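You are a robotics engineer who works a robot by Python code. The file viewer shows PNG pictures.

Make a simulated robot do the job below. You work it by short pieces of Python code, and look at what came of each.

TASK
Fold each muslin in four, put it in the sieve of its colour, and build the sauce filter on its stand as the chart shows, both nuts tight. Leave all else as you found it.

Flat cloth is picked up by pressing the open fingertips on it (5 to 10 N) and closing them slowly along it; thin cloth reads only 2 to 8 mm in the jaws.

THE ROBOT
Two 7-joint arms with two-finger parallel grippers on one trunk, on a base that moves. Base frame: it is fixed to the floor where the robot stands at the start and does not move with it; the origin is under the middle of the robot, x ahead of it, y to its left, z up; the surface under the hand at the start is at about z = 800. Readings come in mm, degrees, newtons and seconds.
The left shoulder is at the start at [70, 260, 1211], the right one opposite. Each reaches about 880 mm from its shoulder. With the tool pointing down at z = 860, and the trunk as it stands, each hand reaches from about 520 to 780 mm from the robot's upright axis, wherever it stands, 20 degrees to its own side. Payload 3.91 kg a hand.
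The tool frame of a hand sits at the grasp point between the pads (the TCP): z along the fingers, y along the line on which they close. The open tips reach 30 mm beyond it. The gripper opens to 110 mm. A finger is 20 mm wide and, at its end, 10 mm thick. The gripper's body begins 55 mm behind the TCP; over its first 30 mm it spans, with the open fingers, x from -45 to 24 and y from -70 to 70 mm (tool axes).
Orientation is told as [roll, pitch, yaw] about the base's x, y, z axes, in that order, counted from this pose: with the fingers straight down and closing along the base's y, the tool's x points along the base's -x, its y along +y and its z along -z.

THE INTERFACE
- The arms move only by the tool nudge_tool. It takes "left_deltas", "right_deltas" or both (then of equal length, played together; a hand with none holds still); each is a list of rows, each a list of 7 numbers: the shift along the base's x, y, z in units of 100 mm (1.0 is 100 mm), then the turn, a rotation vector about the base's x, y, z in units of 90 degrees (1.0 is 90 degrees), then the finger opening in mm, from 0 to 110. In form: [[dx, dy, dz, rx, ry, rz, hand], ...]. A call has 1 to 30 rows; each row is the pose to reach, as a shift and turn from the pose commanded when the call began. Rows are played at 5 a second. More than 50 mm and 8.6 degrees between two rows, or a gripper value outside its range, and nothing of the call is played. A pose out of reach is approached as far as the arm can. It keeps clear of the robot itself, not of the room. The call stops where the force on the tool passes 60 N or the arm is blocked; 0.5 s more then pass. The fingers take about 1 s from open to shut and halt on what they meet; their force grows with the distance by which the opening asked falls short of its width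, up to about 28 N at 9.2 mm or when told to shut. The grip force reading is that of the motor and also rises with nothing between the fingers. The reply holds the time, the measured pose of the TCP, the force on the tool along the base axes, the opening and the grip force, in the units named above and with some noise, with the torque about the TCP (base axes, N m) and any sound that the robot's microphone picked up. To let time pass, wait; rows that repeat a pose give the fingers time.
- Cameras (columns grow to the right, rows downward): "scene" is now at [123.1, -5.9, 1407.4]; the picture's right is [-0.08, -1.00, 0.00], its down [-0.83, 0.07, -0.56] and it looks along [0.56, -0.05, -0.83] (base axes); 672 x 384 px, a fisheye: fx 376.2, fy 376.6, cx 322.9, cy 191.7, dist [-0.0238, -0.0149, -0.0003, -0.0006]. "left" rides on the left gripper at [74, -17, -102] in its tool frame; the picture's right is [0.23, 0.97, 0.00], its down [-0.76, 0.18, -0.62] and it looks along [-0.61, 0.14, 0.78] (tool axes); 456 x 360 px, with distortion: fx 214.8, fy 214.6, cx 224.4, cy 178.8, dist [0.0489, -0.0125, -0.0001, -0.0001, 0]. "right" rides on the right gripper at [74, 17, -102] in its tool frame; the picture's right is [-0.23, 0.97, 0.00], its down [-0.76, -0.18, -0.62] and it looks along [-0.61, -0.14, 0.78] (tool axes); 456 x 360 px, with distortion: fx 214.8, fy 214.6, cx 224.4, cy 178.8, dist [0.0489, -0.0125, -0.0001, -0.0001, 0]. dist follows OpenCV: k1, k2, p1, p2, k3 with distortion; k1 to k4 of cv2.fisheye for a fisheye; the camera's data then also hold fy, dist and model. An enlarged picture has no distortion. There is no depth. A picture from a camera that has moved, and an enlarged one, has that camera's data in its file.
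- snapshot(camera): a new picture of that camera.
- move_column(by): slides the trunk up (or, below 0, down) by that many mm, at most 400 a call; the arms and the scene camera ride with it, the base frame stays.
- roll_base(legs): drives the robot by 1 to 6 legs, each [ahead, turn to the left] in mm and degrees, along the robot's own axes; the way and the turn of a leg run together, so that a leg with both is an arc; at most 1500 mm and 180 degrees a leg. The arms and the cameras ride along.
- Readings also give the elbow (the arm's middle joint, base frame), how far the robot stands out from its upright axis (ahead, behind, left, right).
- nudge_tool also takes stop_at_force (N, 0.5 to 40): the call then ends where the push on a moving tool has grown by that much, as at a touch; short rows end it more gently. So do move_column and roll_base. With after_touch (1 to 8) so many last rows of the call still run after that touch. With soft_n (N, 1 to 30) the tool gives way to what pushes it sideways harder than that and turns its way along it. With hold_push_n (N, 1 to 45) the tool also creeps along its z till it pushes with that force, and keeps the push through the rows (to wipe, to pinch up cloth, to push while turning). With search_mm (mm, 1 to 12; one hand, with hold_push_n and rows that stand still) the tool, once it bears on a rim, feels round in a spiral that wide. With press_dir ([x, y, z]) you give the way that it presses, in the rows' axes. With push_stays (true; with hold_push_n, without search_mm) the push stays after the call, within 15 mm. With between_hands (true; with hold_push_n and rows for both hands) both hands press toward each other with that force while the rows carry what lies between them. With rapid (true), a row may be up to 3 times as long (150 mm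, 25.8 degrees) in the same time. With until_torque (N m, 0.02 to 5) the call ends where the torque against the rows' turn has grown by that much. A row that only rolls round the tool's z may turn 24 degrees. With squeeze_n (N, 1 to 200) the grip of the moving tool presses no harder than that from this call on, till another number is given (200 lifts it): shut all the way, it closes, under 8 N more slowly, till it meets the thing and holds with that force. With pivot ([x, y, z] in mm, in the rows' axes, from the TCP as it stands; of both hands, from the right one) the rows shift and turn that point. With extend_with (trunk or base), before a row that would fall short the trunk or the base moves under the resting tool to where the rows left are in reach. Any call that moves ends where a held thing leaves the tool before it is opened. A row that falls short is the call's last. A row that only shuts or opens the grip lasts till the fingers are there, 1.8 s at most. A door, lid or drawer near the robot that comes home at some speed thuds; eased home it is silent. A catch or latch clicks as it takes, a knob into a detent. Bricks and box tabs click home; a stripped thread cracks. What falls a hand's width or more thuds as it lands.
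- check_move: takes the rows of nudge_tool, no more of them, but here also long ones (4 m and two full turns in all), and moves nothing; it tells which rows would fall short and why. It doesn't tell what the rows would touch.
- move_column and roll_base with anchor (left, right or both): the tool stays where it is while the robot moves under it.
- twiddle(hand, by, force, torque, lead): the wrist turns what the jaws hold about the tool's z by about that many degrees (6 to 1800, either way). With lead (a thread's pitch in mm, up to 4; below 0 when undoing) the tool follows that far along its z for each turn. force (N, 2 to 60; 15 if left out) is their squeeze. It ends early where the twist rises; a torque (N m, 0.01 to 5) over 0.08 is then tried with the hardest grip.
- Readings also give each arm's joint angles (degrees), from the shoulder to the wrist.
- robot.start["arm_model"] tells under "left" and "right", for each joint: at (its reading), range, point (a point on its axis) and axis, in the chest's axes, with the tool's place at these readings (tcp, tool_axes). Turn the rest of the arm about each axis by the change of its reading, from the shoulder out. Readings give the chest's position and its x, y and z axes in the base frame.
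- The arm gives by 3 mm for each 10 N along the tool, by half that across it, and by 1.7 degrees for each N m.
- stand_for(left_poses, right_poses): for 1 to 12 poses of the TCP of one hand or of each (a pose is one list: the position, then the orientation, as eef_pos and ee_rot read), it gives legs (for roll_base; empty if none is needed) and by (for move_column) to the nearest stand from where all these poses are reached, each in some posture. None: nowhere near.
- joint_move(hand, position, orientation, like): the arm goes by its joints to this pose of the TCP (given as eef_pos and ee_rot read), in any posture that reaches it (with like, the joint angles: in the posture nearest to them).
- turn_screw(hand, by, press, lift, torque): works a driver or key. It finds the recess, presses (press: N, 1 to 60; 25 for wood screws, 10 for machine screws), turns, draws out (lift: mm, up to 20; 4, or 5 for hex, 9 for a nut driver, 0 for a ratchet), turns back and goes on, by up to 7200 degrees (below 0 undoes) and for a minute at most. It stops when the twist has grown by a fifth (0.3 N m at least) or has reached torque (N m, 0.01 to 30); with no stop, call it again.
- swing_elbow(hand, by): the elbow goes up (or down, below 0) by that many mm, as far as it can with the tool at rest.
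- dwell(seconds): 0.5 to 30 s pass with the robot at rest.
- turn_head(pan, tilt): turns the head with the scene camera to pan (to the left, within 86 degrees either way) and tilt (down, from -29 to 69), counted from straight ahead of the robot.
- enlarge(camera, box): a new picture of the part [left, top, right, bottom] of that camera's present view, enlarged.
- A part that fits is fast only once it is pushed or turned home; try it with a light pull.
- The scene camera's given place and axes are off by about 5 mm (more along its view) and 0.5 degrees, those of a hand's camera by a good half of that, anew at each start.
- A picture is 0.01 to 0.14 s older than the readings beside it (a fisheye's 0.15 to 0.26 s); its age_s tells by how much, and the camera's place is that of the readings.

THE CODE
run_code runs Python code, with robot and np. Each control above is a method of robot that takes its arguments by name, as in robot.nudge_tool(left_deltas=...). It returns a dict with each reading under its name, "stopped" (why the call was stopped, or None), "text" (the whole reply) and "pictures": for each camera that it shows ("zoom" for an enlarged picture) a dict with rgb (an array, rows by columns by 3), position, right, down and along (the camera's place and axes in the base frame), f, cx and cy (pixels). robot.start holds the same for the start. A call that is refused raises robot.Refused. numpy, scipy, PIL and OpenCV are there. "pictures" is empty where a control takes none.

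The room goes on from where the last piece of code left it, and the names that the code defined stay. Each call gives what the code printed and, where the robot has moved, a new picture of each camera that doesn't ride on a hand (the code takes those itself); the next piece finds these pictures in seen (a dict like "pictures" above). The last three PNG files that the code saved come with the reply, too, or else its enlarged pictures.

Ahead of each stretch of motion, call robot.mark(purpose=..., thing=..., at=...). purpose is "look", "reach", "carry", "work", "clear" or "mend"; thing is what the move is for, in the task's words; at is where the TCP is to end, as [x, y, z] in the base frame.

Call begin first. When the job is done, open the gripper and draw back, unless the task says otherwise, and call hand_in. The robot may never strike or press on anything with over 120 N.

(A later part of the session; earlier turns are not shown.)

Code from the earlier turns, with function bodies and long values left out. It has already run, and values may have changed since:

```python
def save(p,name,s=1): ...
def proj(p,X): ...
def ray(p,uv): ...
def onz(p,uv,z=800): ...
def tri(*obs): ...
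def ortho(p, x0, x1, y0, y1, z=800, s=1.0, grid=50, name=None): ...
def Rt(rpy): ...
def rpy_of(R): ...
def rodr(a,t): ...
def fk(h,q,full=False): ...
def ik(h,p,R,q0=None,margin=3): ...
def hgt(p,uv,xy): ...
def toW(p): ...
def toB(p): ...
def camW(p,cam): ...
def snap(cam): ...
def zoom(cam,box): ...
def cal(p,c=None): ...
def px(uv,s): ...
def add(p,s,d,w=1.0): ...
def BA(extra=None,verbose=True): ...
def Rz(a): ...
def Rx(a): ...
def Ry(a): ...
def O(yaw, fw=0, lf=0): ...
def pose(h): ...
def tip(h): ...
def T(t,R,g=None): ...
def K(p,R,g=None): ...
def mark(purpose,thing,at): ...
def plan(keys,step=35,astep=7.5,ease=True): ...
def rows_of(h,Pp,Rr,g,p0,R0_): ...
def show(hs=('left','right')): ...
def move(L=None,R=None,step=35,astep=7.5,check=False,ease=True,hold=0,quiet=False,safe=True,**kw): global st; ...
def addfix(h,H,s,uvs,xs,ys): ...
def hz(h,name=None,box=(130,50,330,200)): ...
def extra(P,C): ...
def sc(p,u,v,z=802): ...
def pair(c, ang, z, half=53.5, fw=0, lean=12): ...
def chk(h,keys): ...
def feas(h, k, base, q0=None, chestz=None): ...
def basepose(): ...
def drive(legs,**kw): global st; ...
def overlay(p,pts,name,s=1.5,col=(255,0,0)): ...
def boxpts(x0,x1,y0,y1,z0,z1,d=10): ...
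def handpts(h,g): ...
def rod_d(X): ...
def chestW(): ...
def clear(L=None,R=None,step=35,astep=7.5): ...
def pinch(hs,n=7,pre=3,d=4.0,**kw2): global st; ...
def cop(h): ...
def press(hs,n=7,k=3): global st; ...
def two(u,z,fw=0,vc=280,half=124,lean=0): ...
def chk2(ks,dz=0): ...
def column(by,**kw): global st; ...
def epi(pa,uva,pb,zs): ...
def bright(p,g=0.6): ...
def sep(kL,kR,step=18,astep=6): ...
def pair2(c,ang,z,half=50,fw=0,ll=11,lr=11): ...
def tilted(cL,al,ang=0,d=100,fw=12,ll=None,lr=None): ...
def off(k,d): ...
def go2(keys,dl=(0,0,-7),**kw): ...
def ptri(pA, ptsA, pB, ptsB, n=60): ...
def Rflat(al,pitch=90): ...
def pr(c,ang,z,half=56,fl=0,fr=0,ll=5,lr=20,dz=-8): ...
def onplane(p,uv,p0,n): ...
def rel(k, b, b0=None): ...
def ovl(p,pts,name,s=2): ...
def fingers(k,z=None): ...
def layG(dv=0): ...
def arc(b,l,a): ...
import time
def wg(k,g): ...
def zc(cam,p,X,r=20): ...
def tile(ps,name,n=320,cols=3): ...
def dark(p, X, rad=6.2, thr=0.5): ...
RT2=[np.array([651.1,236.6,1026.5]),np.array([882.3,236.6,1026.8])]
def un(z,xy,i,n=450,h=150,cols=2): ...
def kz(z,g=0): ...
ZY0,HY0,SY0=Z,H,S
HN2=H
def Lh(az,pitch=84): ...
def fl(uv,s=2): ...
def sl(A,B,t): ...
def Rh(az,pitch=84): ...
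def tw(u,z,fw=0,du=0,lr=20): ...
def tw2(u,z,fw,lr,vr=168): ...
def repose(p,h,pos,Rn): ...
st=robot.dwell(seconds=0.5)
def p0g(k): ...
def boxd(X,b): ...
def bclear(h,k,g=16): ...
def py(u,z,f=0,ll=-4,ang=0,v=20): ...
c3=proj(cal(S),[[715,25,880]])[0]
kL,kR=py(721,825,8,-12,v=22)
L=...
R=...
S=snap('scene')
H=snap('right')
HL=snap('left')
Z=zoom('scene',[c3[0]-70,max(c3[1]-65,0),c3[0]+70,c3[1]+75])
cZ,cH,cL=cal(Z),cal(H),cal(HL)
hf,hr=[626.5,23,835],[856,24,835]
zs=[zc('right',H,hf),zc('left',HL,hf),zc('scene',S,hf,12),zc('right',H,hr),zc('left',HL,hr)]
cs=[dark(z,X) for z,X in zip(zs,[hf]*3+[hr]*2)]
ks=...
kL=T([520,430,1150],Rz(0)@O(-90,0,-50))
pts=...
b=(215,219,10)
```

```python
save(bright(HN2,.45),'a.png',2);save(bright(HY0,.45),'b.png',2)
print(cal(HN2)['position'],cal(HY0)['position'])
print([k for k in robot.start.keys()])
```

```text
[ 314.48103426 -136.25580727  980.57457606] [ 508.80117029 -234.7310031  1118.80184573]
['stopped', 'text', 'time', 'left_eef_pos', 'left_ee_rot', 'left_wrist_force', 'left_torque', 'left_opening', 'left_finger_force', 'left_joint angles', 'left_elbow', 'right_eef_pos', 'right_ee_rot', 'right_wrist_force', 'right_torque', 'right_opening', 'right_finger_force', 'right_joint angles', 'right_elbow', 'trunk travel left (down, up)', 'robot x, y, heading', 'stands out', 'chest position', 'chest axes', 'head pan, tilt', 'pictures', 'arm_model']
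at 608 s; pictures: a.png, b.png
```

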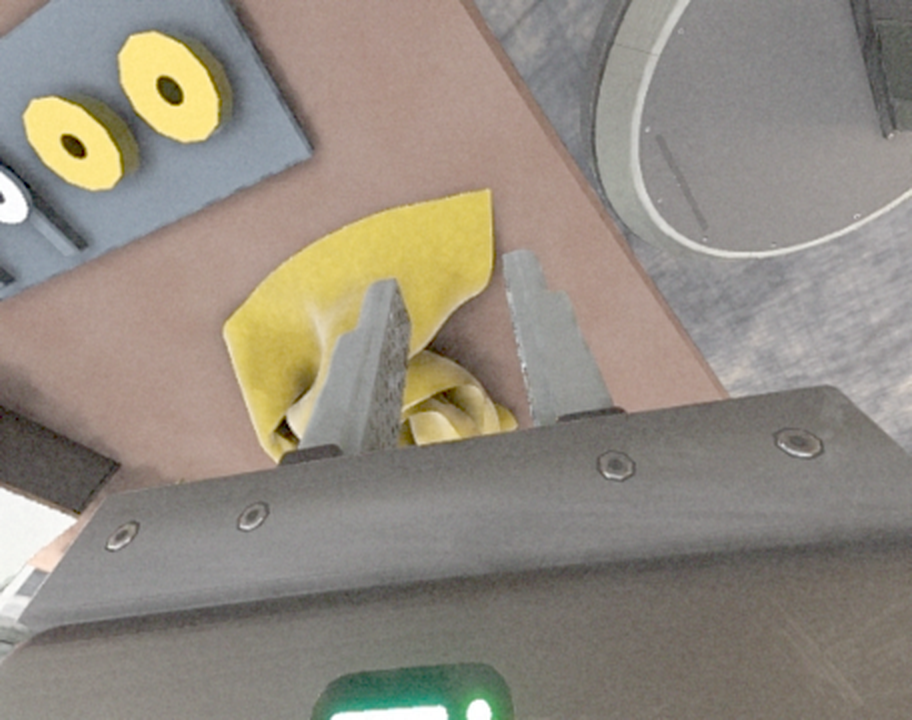

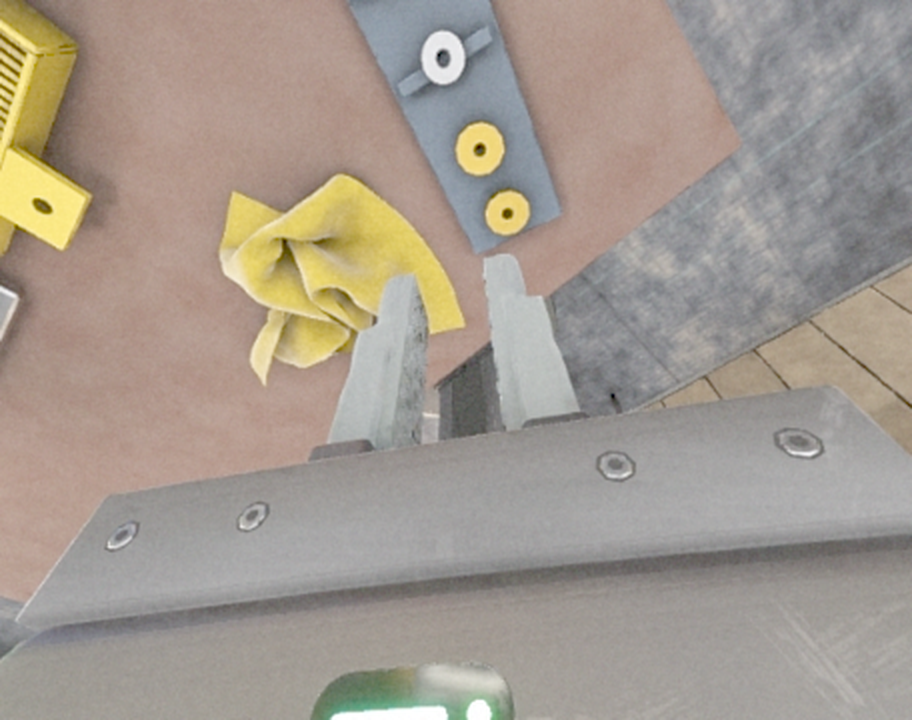

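```python
def az2(p,uv):
    o,d=ray(cal(p),px(uv,2));return o[:2],d[:2]/np.linalg.norm(d[:2])
o1,d1=az2(HN2,(865,70));o2,d2=az2(HY0,(439,410))
t=np.linalg.solve(np.c_[d1,-d2],o2-o1);print('front left edge',o1+t[0]*d1-[41,244])
for z in (250,300,350): print(z,[(onz(cal(HN2),px(uv,2),z)[:2]-[41,244]).round() for uv in [(884,137),(640,100),(660,220),(750,256),(900,195)]])
```

```text
front left edge [-841.14022888  957.55166988]
250 [array([-52., 116.]), array([ 178., -150.]), array([230.,  32.]), array([144., 189.]), array([-53., 223.])]
300 [array([-30.,  82.]), array([ 185., -166.]), array([233.,   4.]), array([153., 150.]), array([-30., 182.])]
350 [array([-8., 48.]), array([ 191., -181.]), array([236., -24.]), array([162., 111.]), array([ -8., 141.])]
at 608 s; pictures: none, as the robot has not moved
```

```python
b0=basepose();leg=[46,29.8];bF=arc(b0,*leg);print(bF)
yh=np.array([[626.5,22.6,835],[856.7,24.7,835]]);yc=yh.mean(0);ya=np.degrees(np.arctan2(*(yh[1]-yh[0])[1::-1]));print(yc,ya)
RY=O(180+ya);yt=yc+Rz(ya)@[0,-89.7,0]
for tp in ([640,490,1200],[660,500,1190],[660,520,1160]):
    kP=rel(T(tp,Rz(26)@O(-90,0,-45),70),bF);print(tp,(kP[0]+30*kP[1][:,2]).round(),chk('left',[T([670,80,1010],O(-95,5,0)),kP])[:120])
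kP=rel(T([660,500,1190],Rz(26)@O(-90,0,-45),70),bF)
L=[T([685,75,990],O(-90,6,4),30),T([650,150,1130],O(-92,2,-15),50),kP]
R=[T([722,-48,885],O(120,5,16),22),T([735,-62,880],O(150,2,6),18),T([yt[0],yt[1],858],RY,16)]
clear(L=L,R=R);ok=move(L=L,R=R,check=True)
if ok:
    mark('reach','yellow sieve',[yt[0],yt[1],846])
    move(L=L,R=R)
    time.sleep(0.5)
    H=snap('right');S=snap('scene')
    w=np.array([yc+Rz(ya)@[u,s*d,0] for u in np.linspace(-88,88,9) for d in (87.8,91.5) for s in (1,-1)])
    ovl(H,w,'a.png',2)
    Z=zoom('scene',[c3[0]-70,max(c3[1]-65,0),c3[0]+70,c3[1]+75]);save(Z,'b.png',1.4)
```

```text
[214.6986039  219.12344761  10.        ]
[741.6   23.65 835.  ] 0.5226663746044381
[640, 490, 1200] [ 673.  247. 1200.] every row is in reach
[660, 500, 1190] [ 695.  245. 1190.] every row is in reach
[660, 520, 1160] [ 705.  263. 1160.] every row is in reach
left rod-hand 82 (row 1) rod-arm 181 (row 0) zmin 888 ikerr 0.0 [102.  62. -87. 122. -52.  19.  88.]
right rod-hand 237 (row 14) rod-arm 235 (row 14) zmin 858 ikerr 0.0 [  87.  -10. -145.   45.  -43.   33.  -39.]
15 rows: every row is in reach
left tcp [ 696.2  266.7 1211.7] tip [ 694.9  245.7 1190.3] rpy [  0.  -44.6 -93.5] F [0.4 1.3 0.2] T [-0.12  0.03 -0.04] open 71.0 gf 0.0 q [108, 62, -96, 122, -48, 18, 89]
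right tcp [741.7 -66.2 887.7] tip [741.9 -66.1 857.7] rpy [  -0.1    0.4 -179.4] F [ 0.2 -0.3  0.1] T [0.03 0.04 0.  ] open 15.8 gf 0.0 q [82, -9, -129, 37, -58, 24, -55]
t 612.0 stopped: None ["left joints allow a turn about the tool's z of: [260.0, -80.0]", "right joints allow a turn about the tool's z of: [250.0, -130.0]"] chest [ 167.  223. 1316.]
at 612 s; pictures: scene, a.png, b.png
```

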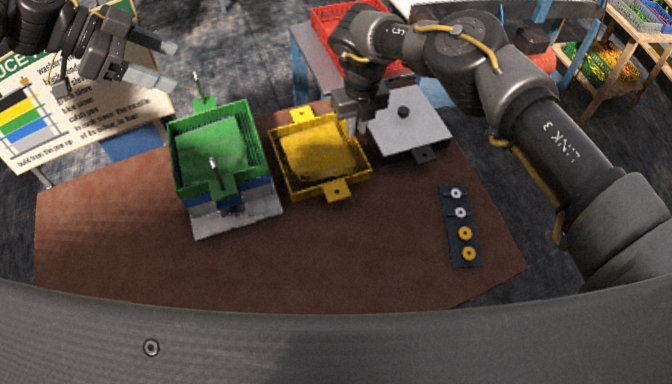

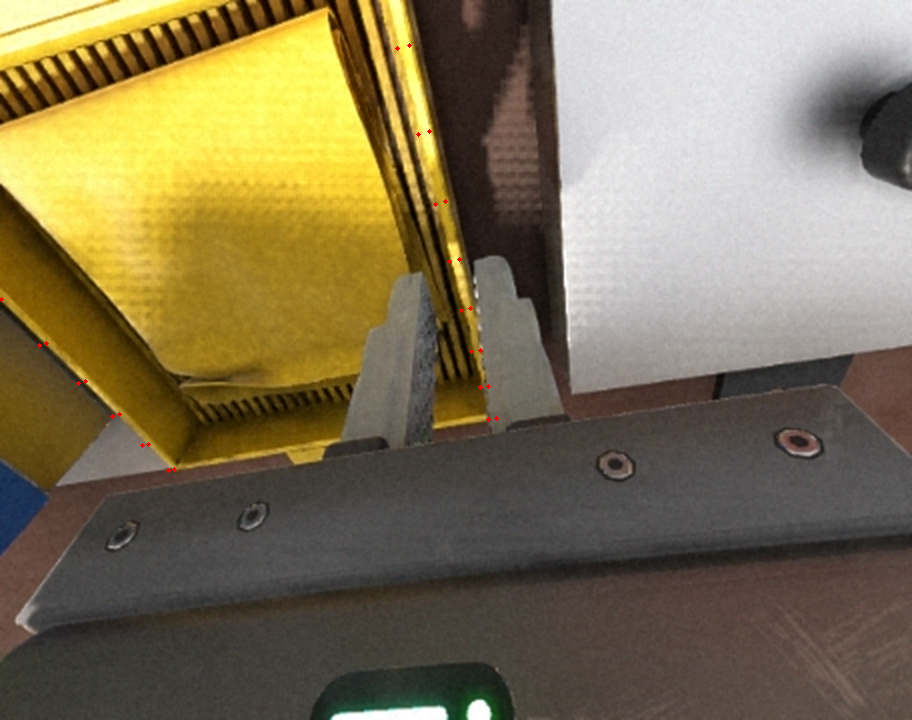

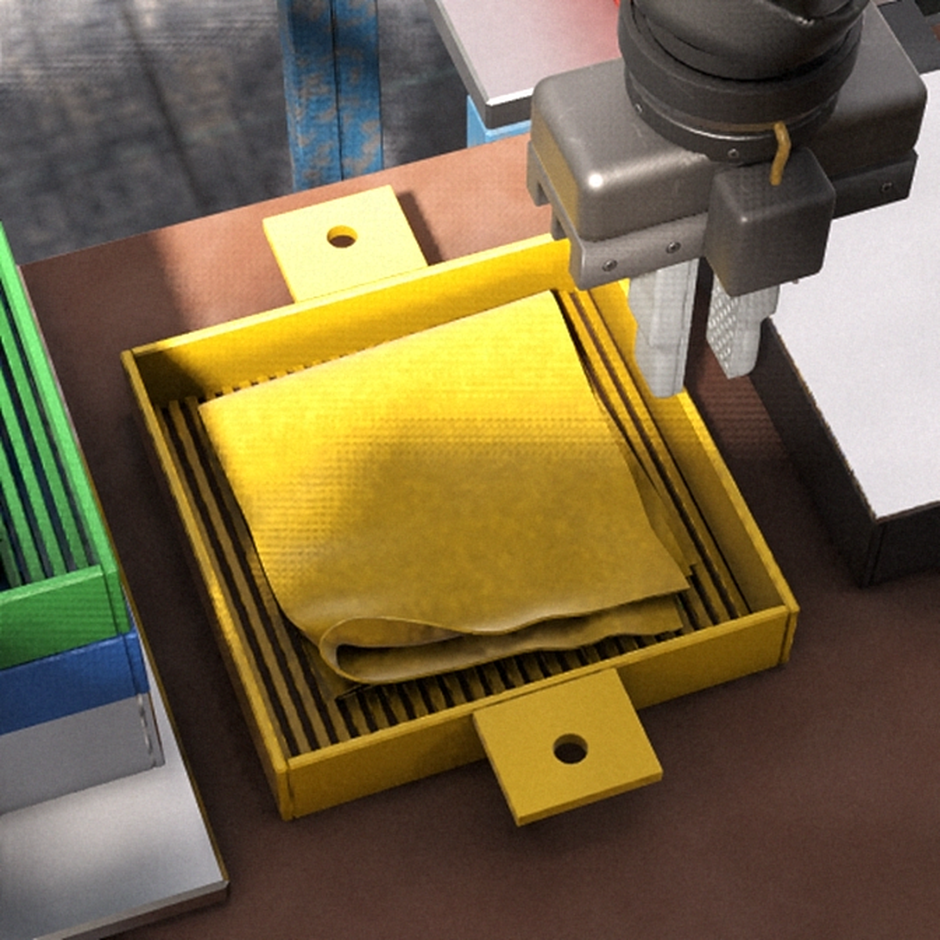

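```python
k=T([yt[0],yt[1],816],RY,14)
move(R=[k],step=14,quiet=True)
move(R=[wg(k,0)],ease=False,hold=1)
gp,gR=pose('right');HOL=(yh-gp)@gR;print(HOL)
kF=rel(T([766.7,140,1064],O(180),0),bF);print(kF[0]+30*kF[1][:,2],rpy_of(kF[1]))
ks=[T([yt[0]-2,yt[1]-1,880],RY,0),T([705,-92,975],O(168),0),kF]
if 2.5<st['right_opening']<5 and move(R=ks,check=True):
    mark('carry','yellow sieve',[766.7,147,975])
    move(R=ks,step=28,astep=5)
    drive([leg])
    time.sleep(0.6);show()
    H=snap('right');HL=snap('left');S=snap('scene');save(HL['rgb'][::-1,::-1],'b.png',2)
```

```text
right tcp [742.2 -66.7 846.1] tip [742.1 -66.6 816.1] rpy [  -0.2   -0.2 -179.5] F [-0.3  0.2  0.1] T [-0.13  0.06  0.02] open 3.6 gf 28.1 q [76, -14, -140, 24, -54, 33, -55]
t 613.8 stopped: None ["right joints allow a turn about the tool's z of: [230.0, -130.0]"] chest [ 168.  222. 1313.]
[[-114.903217    -90.28332384   11.81637675]
 [ 115.3049409   -90.37719988   11.01311821]]
[ 609.06701217 -119.98242627 1064.        ] [  0.    0.  150.2]
10 rows: every row is in reach
right tcp [ 609.  -119.9 1093.5] tip [ 609.1 -120.1 1063.5] rpy [  0.3   0.3 150.1] F [ 0.  -0.3 -1.9] T [-0.12  0.12  0.  ] open 3.6 gf 28.9 q [110, 21, -114, 100, -70, 15, -2]
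t 617.0 stopped: None ["right joints allow a turn about the tool's z of: [170.0, -180.0]"] chest [ 167.  223. 1314.]
base [213.8 215.9  10. ] None
left tcp [ 651.6  518.  1211.8] tip [ 660.8  499.1 1190.4] rpy [  0.  -44.6 -64. ] F [-0.4  0.9 -0.2] T [-0.11 -0.06 -0.01] open 71.0 gf 0.0 q [108, 62, -96, 122, -48, 19, 89]
right tcp [ 766.   138.1 1094. ] tip [ 766.2  138.  1064. ] rpy [  0.2   0.3 179.7] F [ 0.2 -0.2 -2. ] T [-0.18  0.03 -0.01] open 3.6 gf 28.3 q [110, 21, -114, 100, -70, 15, -2]
t 619.6 stopped: None [] chest [ 213.  218. 1314.]
at 620 s; pictures: scene, b.png
```

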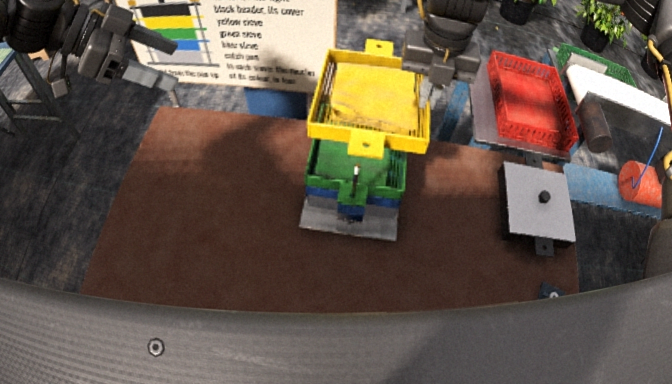

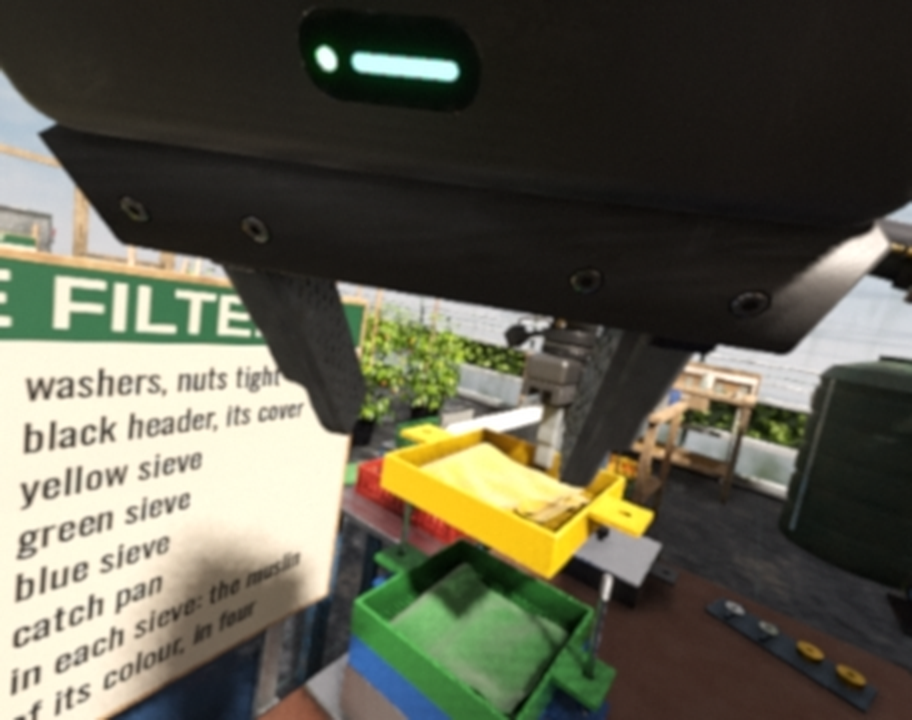

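```python
def hp(): p,R=pose('right');return HOL@R.T+p
def crop(z,X,h): 
    c_=proj(cal(z),[X])[0].round().astype(int);x0,y0=c_[0]-h,c_[1]-h;return {'rgb':z['rgb'][y0:y0+2*h,x0:x0+2*h],'o':np.array([x0,y0]),'z':z,'h':h}
def views(lst,name,n=300,cols=4):
    out=[]
    for cam,p,X,h in lst:
        out.append(crop(zc(cam,p,X,12),X,h))
    tile(out,name,n,cols)
    for i,o in enumerate(out): o['n']=n;o['t']=np.array([(i%cols)*n,(i//cols)*n])
    return out
def ob(o,xy): return (cal(o['z']),o['o']+(np.array(xy)-o['t']+.5)*2*o['h']/o['n']-.5)
h=hp();print(h)
V=views([('scene',S,RT2[0],50),('left',HL,RT2[0],70),('left',HL,RT2[1],70),('scene',S,h[0],70),('left',HL,h[0],90),('scene',S,h[1],70),('left',HL,h[1],90)],'a.png',300,3)
```

```text
[[ 651.62980448  228.93252723 1081.26708484]
 [ 881.82795332  227.82388221 1083.27536137]]
at 620 s; pictures: a.png
```

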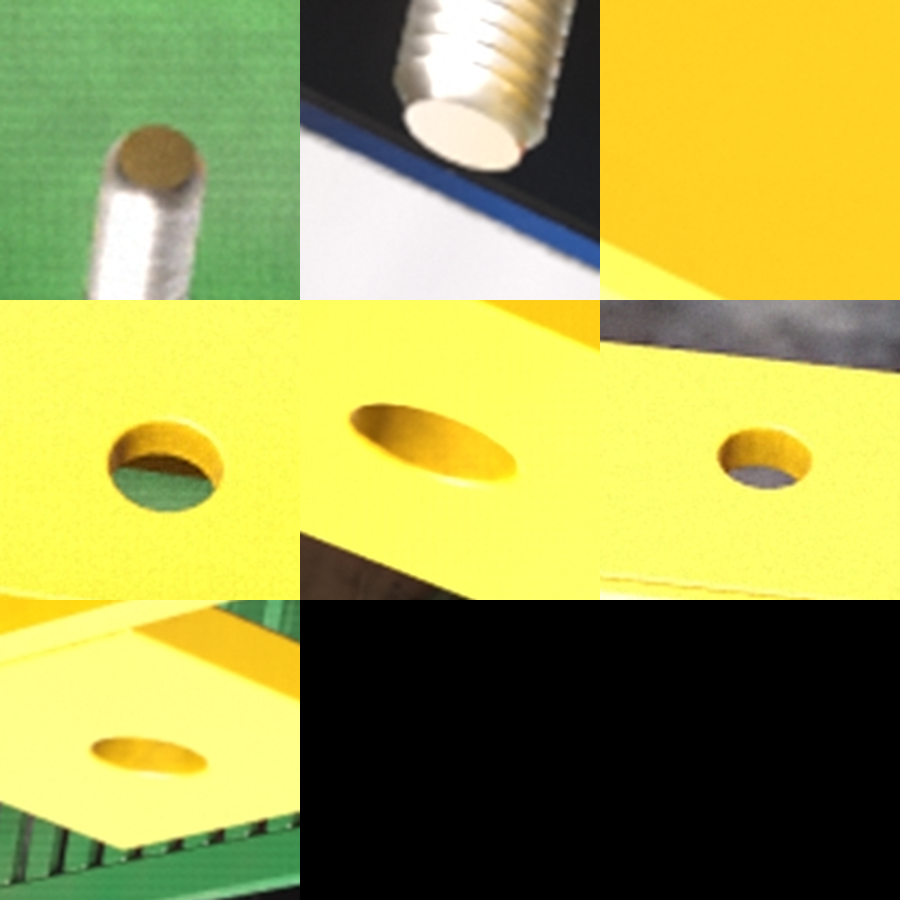

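```python
rf,e=tri(ob(V[0],(157,157)),ob(V[1],(463,135)));print('rod F',rf,e)
h0,e=tri(ob(V[3],(166,465)),ob(V[4],(434,444)));print('hole F',h0,e)
h1,e=tri(ob(V[5],(765,458)),ob(V[6],(149,756)));print('hole R',h1,e)
X=np.array([882.3,236.6,975]);zr=zc('left',HL,X,16);ovl(zr,np.array([[rf[0]+231.2,rf[1],z] for z in np.arange(930,1027,6)]),'a.png',2)
```

```text
rod F [ 651.6  236.  1025. ] [0.0, 0.0]
hole F [ 650.8  227.3 1080.6] [0.1, 0.1]
hole R [ 882.7  226.  1082.6] [0.6, 0.6]
at 620 s; pictures: a.png
```

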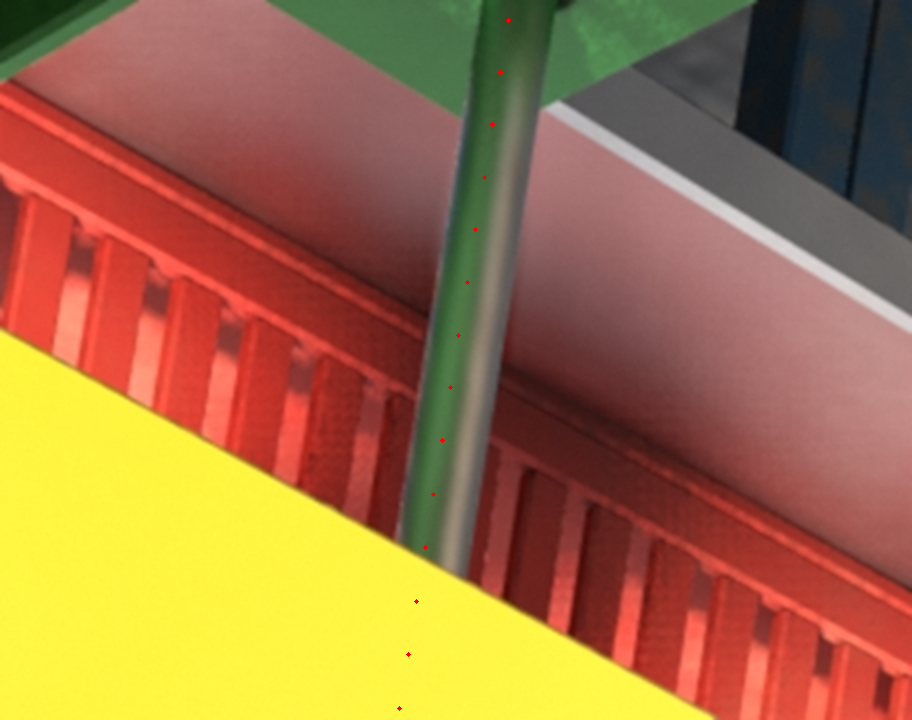

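```python
RT3=[np.array([651.6,236.0,1025.3]),np.array([883.5,236.7,1025.5])]
RS=O(180.2,-0.3)
def kz(z,g=0): return T([767.7,147.7,z],RS,g)
move(R=[kz(1044),kz(1023)],step=14)
time.sleep(0.6)
HL=snap('left');S=snap('scene');h=hp();print(h)
V=views([('scene',S,h[0],70),('left',HL,h[0],110),('scene',S,h[1],70),('left',HL,h[1],110)],'a.png',400,2)
```

```text
right tcp [ 767.9  148.  1053. ] tip [ 767.8  147.9 1023. ] rpy [   0.2   -0.3 -179.8] F [ 0.3 -0.4 -2. ] T [-0.16  0.05 -0.01] open 3.6 gf 28.7 q [105, 19, -115, 98, -68, 12, -3]
t 620.9 stopped: None ["right joints allow a turn about the tool's z of: [180.0, -180.0]"] chest [ 213.  219. 1314.]
[[ 652.6695676   237.82391722 1041.47034301]
 [ 882.87703396  238.72417608 1041.06789637]]
at 621 s; pictures: scene, a.png
```

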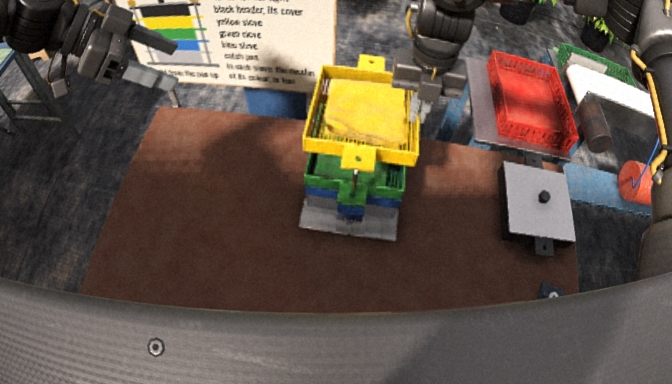

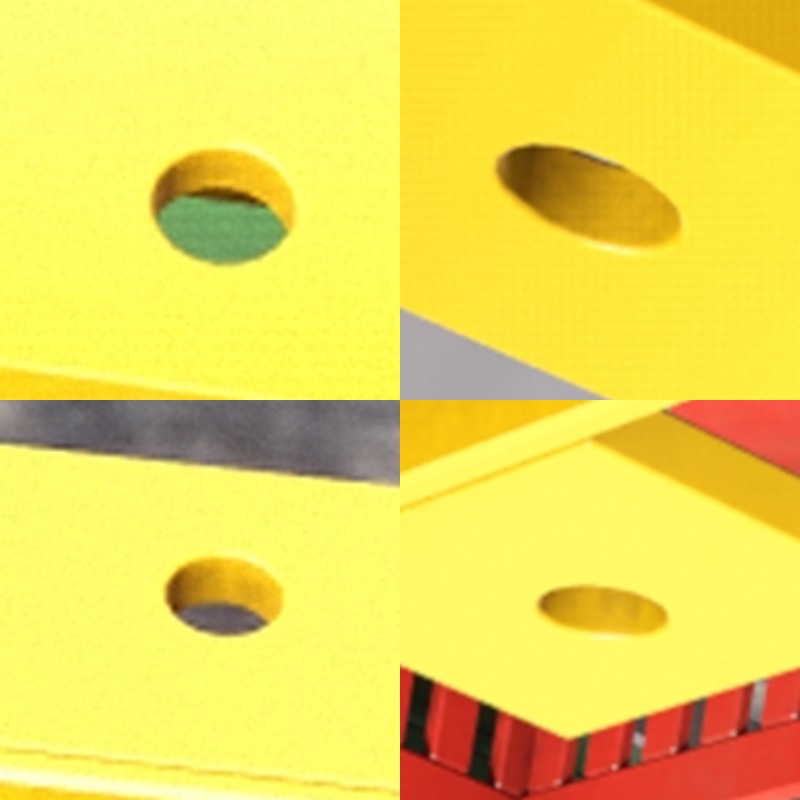

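```python
h0,e0=tri(ob(V[0],(223,205)),ob(V[1],(590,199)));h1,e1_=tri(ob(V[2],(225,594)),ob(V[3],(604,610)));print(h0,e0,h1,e1_)
d=((RT3[0]-h0)+(RT3[1]-h1))[:2]/2;print(d)
if abs(d).max()<2.5:
    t0=tip('right')
    def kz(z,g=0): return T([t0[0]+d[0],t0[1]+d[1],z],RS,g)
    move(R=[kz(1018),kz(999)],step=5,ease=False,stop_at_force=5)
    if not st['stopped']:
        move(R=[kz(956)],step=18,quiet=True)
        move(R=[kz(938)],step=4,ease=False,stop_at_force=4)
    time.sleep(0.5)
    HL=snap('left');S=snap('scene')
    c2=proj(cal(S),[[767,237,950]])[0];Z=zoom('scene',[c2[0]-90,c2[1]-90,c2[0]+90,c2[1]+90]);save(Z,'a.png',1.3)
    c3=proj(cal(HL),[[767,237,950]])[0];ZL=zoom('left',[c3[0]-85,max(c3[1]-60,0),c3[0]+85,c3[1]+70]);save(ZL['rgb'][::-1,::-1],'b.png',2)
```

```text
[ 652.5  236.2 1041. ] [0.2, 0.2] [ 885.   236.5 1040.6] [0.2, 0.2]
[-1.2  0. ]
right tcp [ 766.9  147.4 1029.1] tip [766.7 147.3 999.1] rpy [   0.1   -0.4 -179.8] F [ 0.2 -0.2 -2. ] T [-0.17  0.04 -0.01] open 3.6 gf 28.0 q [103, 19, -116, 97, -67, 10, -4]
t 622.3 stopped: None ["right joints allow a turn about the tool's z of: [180.0, -180.0]"] chest [ 213.  219. 1314.]
right tcp [766.4 148.1 976.2] tip [766.4 148.2 946.2] rpy [  -0.3   -0.1 -179.8] F [ 0.2 -0.2 -1.7] T [-0.13  0.03 -0.02] open 3.6 gf 27.9 q [97, 19, -118, 94, -64, 5, -5]
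t 625.0 stopped: stopped in row 5 (right hand): the force on the tool changed by as much as was asked; the commanded pose now lies on the row's line, as far along as the tool got ["right joints allow a turn about the tool's z of: [180.0, -170.0]", "stopped in row 5 (right hand): the force on the tool changed by as much as was asked; the commanded pose now lies on the row's line, as far along as the tool got"] chest [ 213.  219. 1314.]
at 625 s; pictures: scene, a.png, b.png
```

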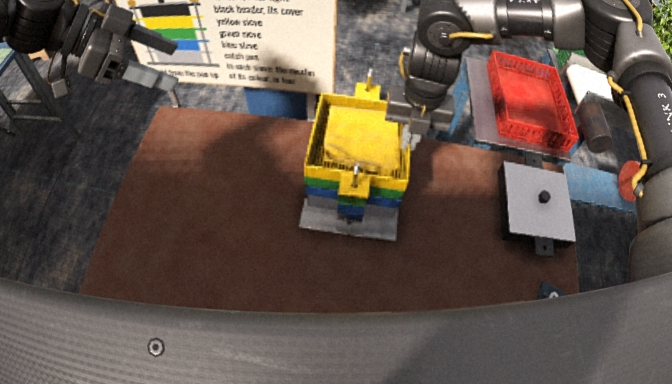

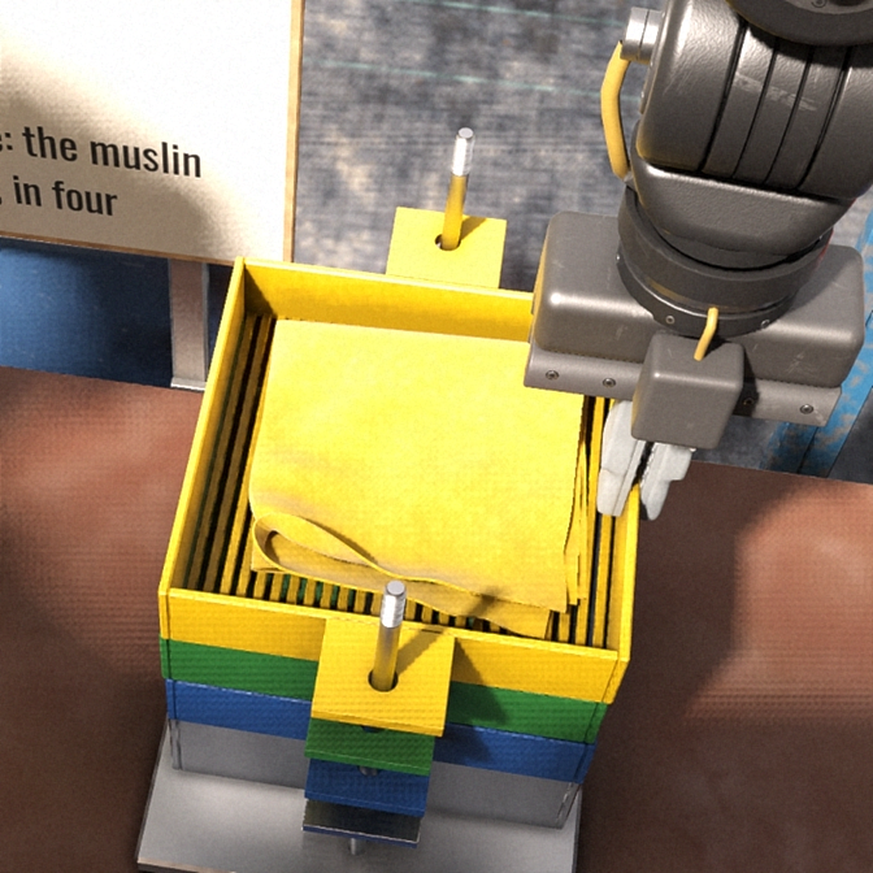

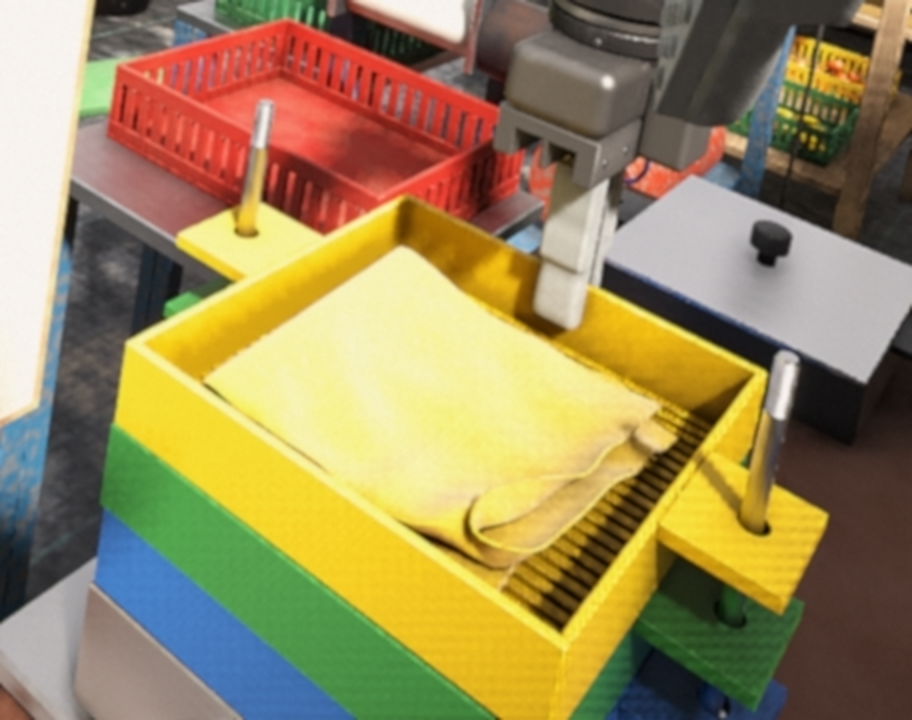

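```python
c2=proj(cal(S),[[761,-195,840]])[0];ZH=zoom('scene',[c2[0]-58,c2[1]-55,c2[0]+58,c2[1]+61]);save(bright(ZH,.7),'a.png',1.4)
c3=proj(cal(HL),[[761,-195,840]])[0];ZHL=zoom('left',[c3[0]-42,c3[1]-32,c3[0]+42,c3[1]+32]);save(bright(ZHL,.7)[::-1,::-1],'b.png',2)
pk=proj(cal(ZH),[[761,-194.7,867],[646.8,-196.3,835],[876.4,-195.7,835]]);print((pk+.5)*1.4-.5)
```

```text
[[439.92696616 407.81153936]
 [444.60779345 721.50553358]
 [352.7166928  210.59777353]]
at 625 s; pictures: a.png, b.png
```

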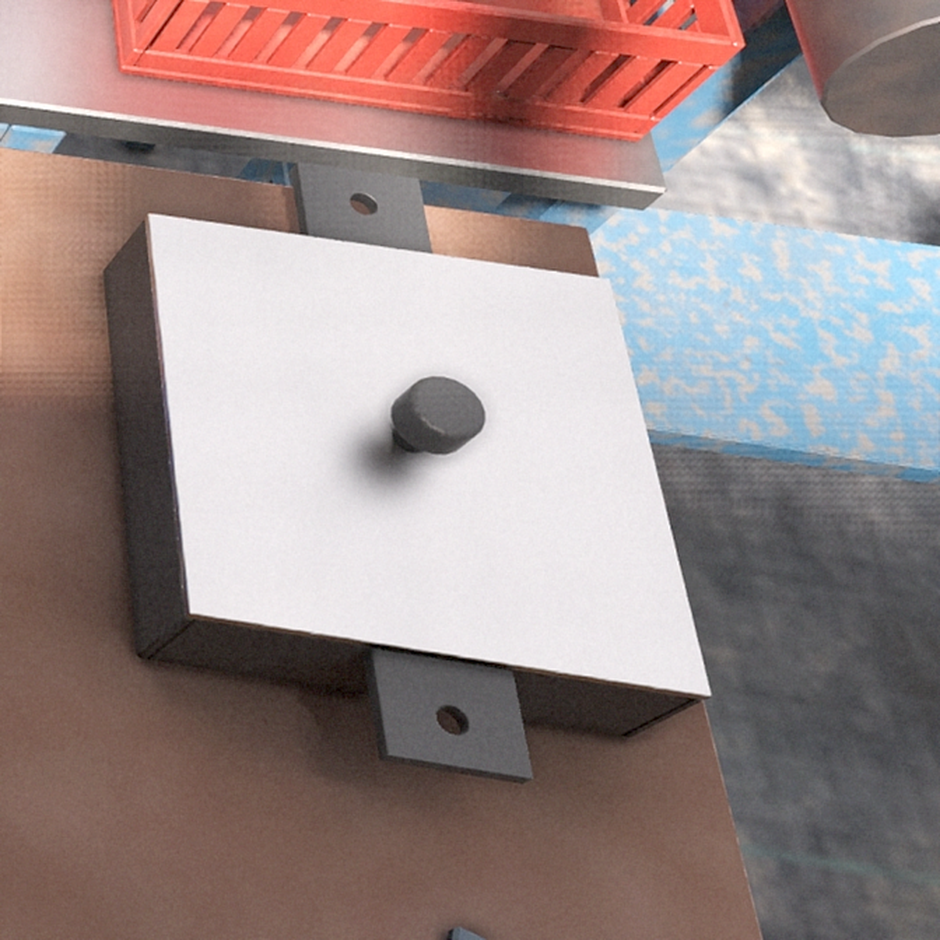

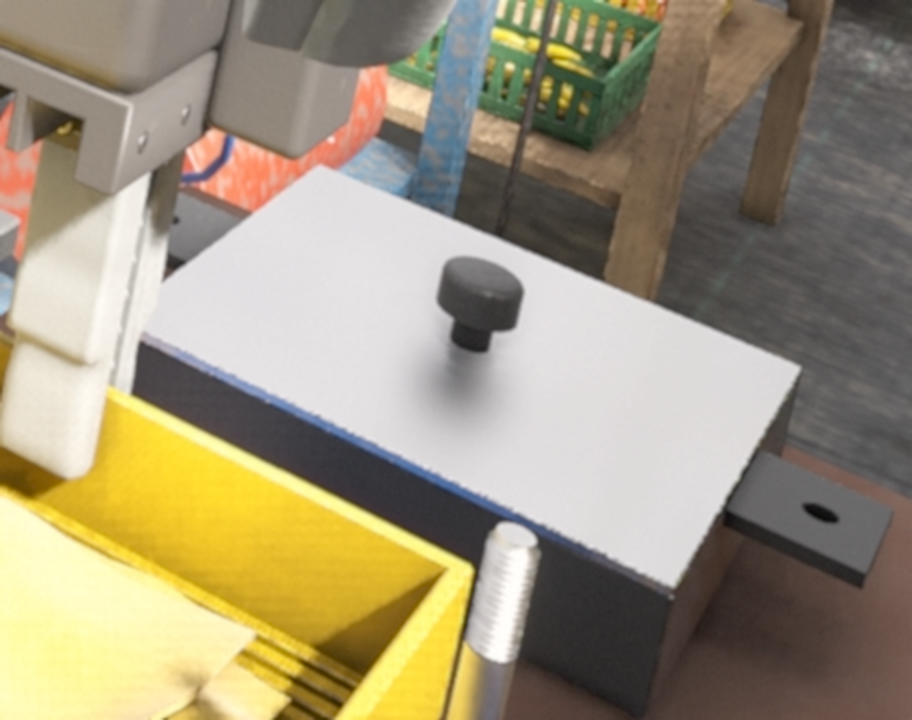

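```python
cA,cB=cal(ZH),cal(ZHL)
for n,a,b in [('knob',(443,410),(482,277)),('hole F',(452,719),(820,512)),('nl',(190,614),(676,589)),('nr',(710,695),(801,368)),('fr',(608,278),(322,166))]: print(n,tri((cA,px(a,1.4)),(cB,fl(b))))
print('hole R',onz(cA,px((363,204),1.4),838),'fl',onz(cA,px((149,213),1.4),840))
n_=np.array([-.2,1,0])/1.02
for uv in [(438,296),(523,293),(482,277),(480,330),(470,347),(452,338),(490,338)]: print(uv,onplane(cB,fl(uv),[762,-196,860],n_).round(1))
```

```text
knob (array([ 757.1, -191.9,  873.5]), [1.1, 1.1])
hole F (array([ 642.9, -192.1,  845.6]), [0.2, 0.2])
nl (array([ 667.4, -102.5,  848. ]), [0.4, 0.4])
nr (array([ 665.9, -281.9,  849.9]), [0.2, 0.2])
fr (array([ 845.7, -281.8,  851.3]), [0.3, 0.3])
hole R [ 878.1775625  -198.52591711  838.        ] fl [ 856.40579921 -108.26944642  840.        ]
(438, 296) [ 771.3 -194.1  860.3]
(523, 293) [ 745.4 -199.3  871.4]
(482, 277) [ 759.  -196.6  872.1]
(480, 330) [ 756.  -197.2  853.5]
(470, 347) [ 757.9 -196.8  846.4]
(452, 338) [ 764.1 -195.6  847.4]
(490, 338) [ 752.4 -197.9  852. ]
at 625 s; pictures: none, as the robot has not moved
```

```python
print('bottom nl',onz(cA,px((140,655),1.4),801),'bottom nr',onz(cA,px((625,735),1.4),801))
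t0=tip('right')
mark('clear','yellow sieve',[766,140,1020])
move(R=[T(t0-[0,0,.5],RS,14)],ease=False,hold=1,quiet=True)
move(R=[T(t0+[0,0,28],RS,14),T([766,135,992],RS,18)],step=22,quiet=True,ease=False)
mark('reach','cover of the black header',[761,-195,880])
move(R=[T([764,-20,985],O(180),32),T([761,-170,935],O(180),42),T([761,-195,895],O(180),42)])
time.sleep(0.5)
H=snap('right');HL=snap('left');S=snap('scene');save(bright(H,.7),'a.png',2)
c3=proj(cal(HL),[[767,237,950]])[0];ZL=zoom('left',[c3[0]-85,max(c3[1]-60,0),c3[0]+85,c3[1]+70]);save(ZL['rgb'][::-1,::-1],'b.png',2)
```

```text
bottom nl [ 671.41214633 -105.90407075  801.        ] bottom nr [ 669.39129189 -284.92495398  801.        ]
right tcp [ 760.6 -195.3  924.9] tip [ 760.7 -195.2  894.9] rpy [ -0.2   0.2 179.8] F [-0.1 -0.3  0.2] T [ 0.05 -0.   -0.01] open 42.4 gf 0.1 q [93, 61, -122, 92, -60, 1, -49]
t 629.9 stopped: None ["right joints allow a turn about the tool's z of: [230.0, -130.0]"] chest [ 213.  219. 1313.]
at 630 s; pictures: scene, a.png, b.png
```

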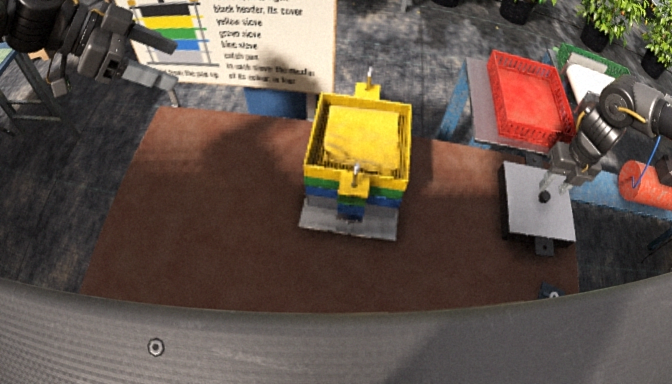

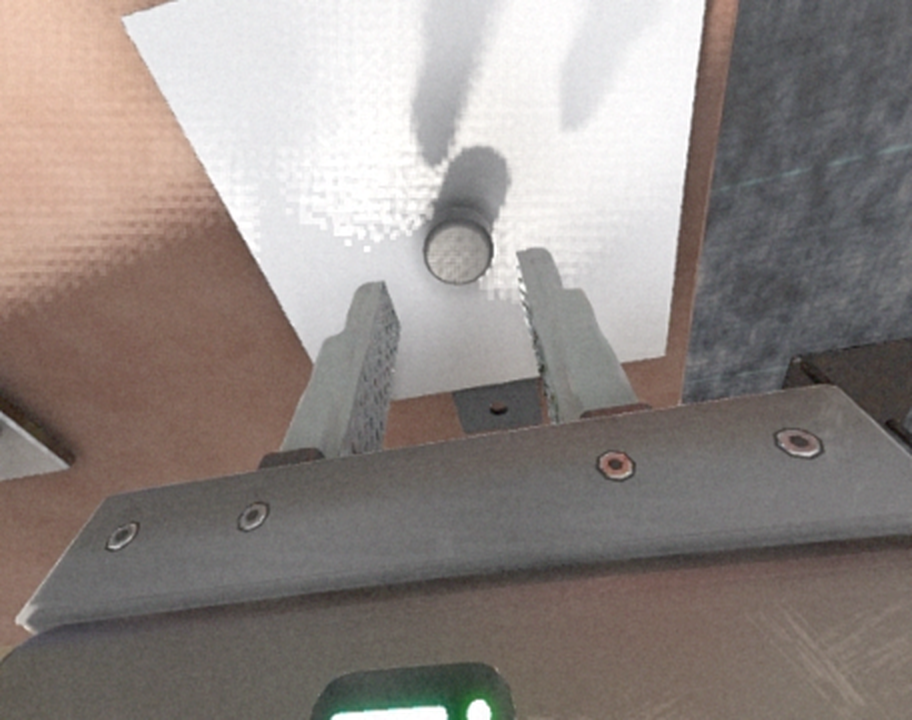

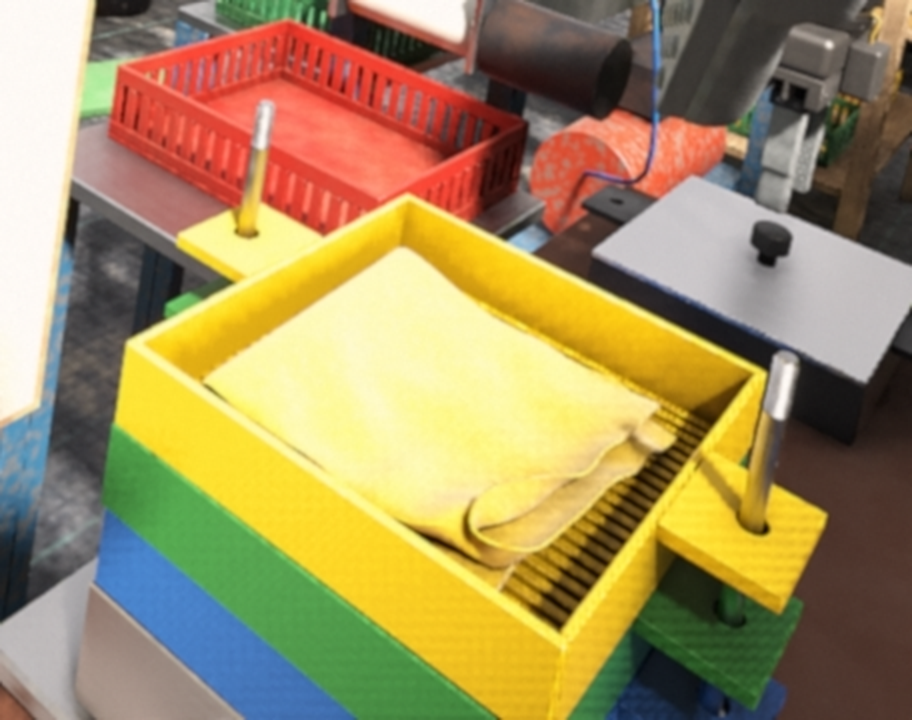

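```python
cH=cal(H)
kn,e=tri((cA,px((443,410),1.4)),(cB,fl((482,277))),(cH,px((458,254),2)));print('knob',kn,e)
print('hole F',tri((cA,px((452,719),1.4)),(cB,fl((820,512))),(cH,px((499,408),2))))
print('nr',tri((cA,px((710,695),1.4)),(cB,fl((801,368))),(cH,px((666,356),2))))
print('fl',tri((cA,px((149,213),1.4)),(cH,px((122,16),2))))
for uv in [(700,30),(690,150),(678,260),(666,356),(122,16),(215,185),(310,358)]: print(uv,onz(cH,px(uv,2),842).round(1))
print('knob dia',np.linalg.norm(onz(cH,px((424,252),2),kn[2]-2)-onz(cH,px((493,250),2),kn[2]-2)))
```

```text
knob [ 760.2 -196.5  869.4] [2.2, 2.7, 1.8]
hole F (array([ 645.1, -196.8,  840.8]), [1.3, 3.0, 2.0])
nr (array([ 668.4, -287.7,  845.1]), [1.6, 2.9, 1.8])
fl (array([ 853.6, -106.6,  843.3]), [0.2, 0.2])
(700, 30) [ 807.5 -288.6  842. ]
(690, 150) [ 770.4 -289.9  842. ]
(678, 260) [ 724. -290.  842.]
(666, 356) [ 668.  -288.9  842. ]
(122, 16) [ 853.5 -106.   842. ]
(215, 185) [ 800.3 -105.2  842. ]
(310, 358) [ 709.2 -104.2  842. ]
knob dia 26.611954449950492
at 630 s; pictures: none, as the robot has not moved
```

```python
kx=onz(cH,px((458,254),2),869.4);print(kx)
kc=(kx+kn)/2;RA0=O(180)
move(R=[T([kc[0],kc[1],851.5],RA0,38)],step=16,quiet=True)
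move(R=[T([kc[0],kc[1],851.5],RA0,0)],ease=False,hold=1)
F0=toW(st['right_wrist_force'])
mark('carry','cover of the black header',[760,15,842])
move(R=[T([kc[0],kc[1],872],RA0,0),T([kc[0],kc[1]+14,888],RA0,0)],step=10)
time.sleep(0.5)
H=snap('right');HL=snap('left');S=snap('scene')
c3=proj(cal(HL),[[761,-195,850]])[0];ZL=zoom('left',[c3[0]-42,c3[1]-32,c3[0]+42,c3[1]+32]);save(bright(ZL,.7)[::-1,::-1],'b.png',2)
Z=zoom('scene',[c2[0]-58,c2[1]-55,c2[0]+58,c2[1]+61]);save(bright(Z,.7),'a.png',1.4)
```

```text
[ 762.04166372 -196.93755215  869.4       ]
right tcp [ 760.6 -196.8  882. ] tip [ 760.8 -197.   852. ] rpy [  0.3   0.3 179.9] F [0.2 0.5 0.1] T [-0.05  0.05  0.07] open 27.3 gf 27.9 q [87, 58, -122, 88, -55, -1, -50]
t 631.6 stopped: None ["right joints allow a turn about the tool's z of: [230.0, -130.0]"] chest [ 213.  218. 1313.]
right tcp [ 761.2 -182.3  917.6] tip [ 761.3 -182.4  887.6] rpy [  0.2   0.2 179.8] F [ 0.1 -0.3 -2.4] T [ 0.04  0.03 -0.01] open 27.1 gf 28.2 q [91, 59, -121, 92, -60, -1, -47]
t 633.3 stopped: None ["right joints allow a turn about the tool's z of: [220.0, -130.0]"] chest [ 213.  218. 1313.]
at 633 s; pictures: scene, b.png, a.png
```

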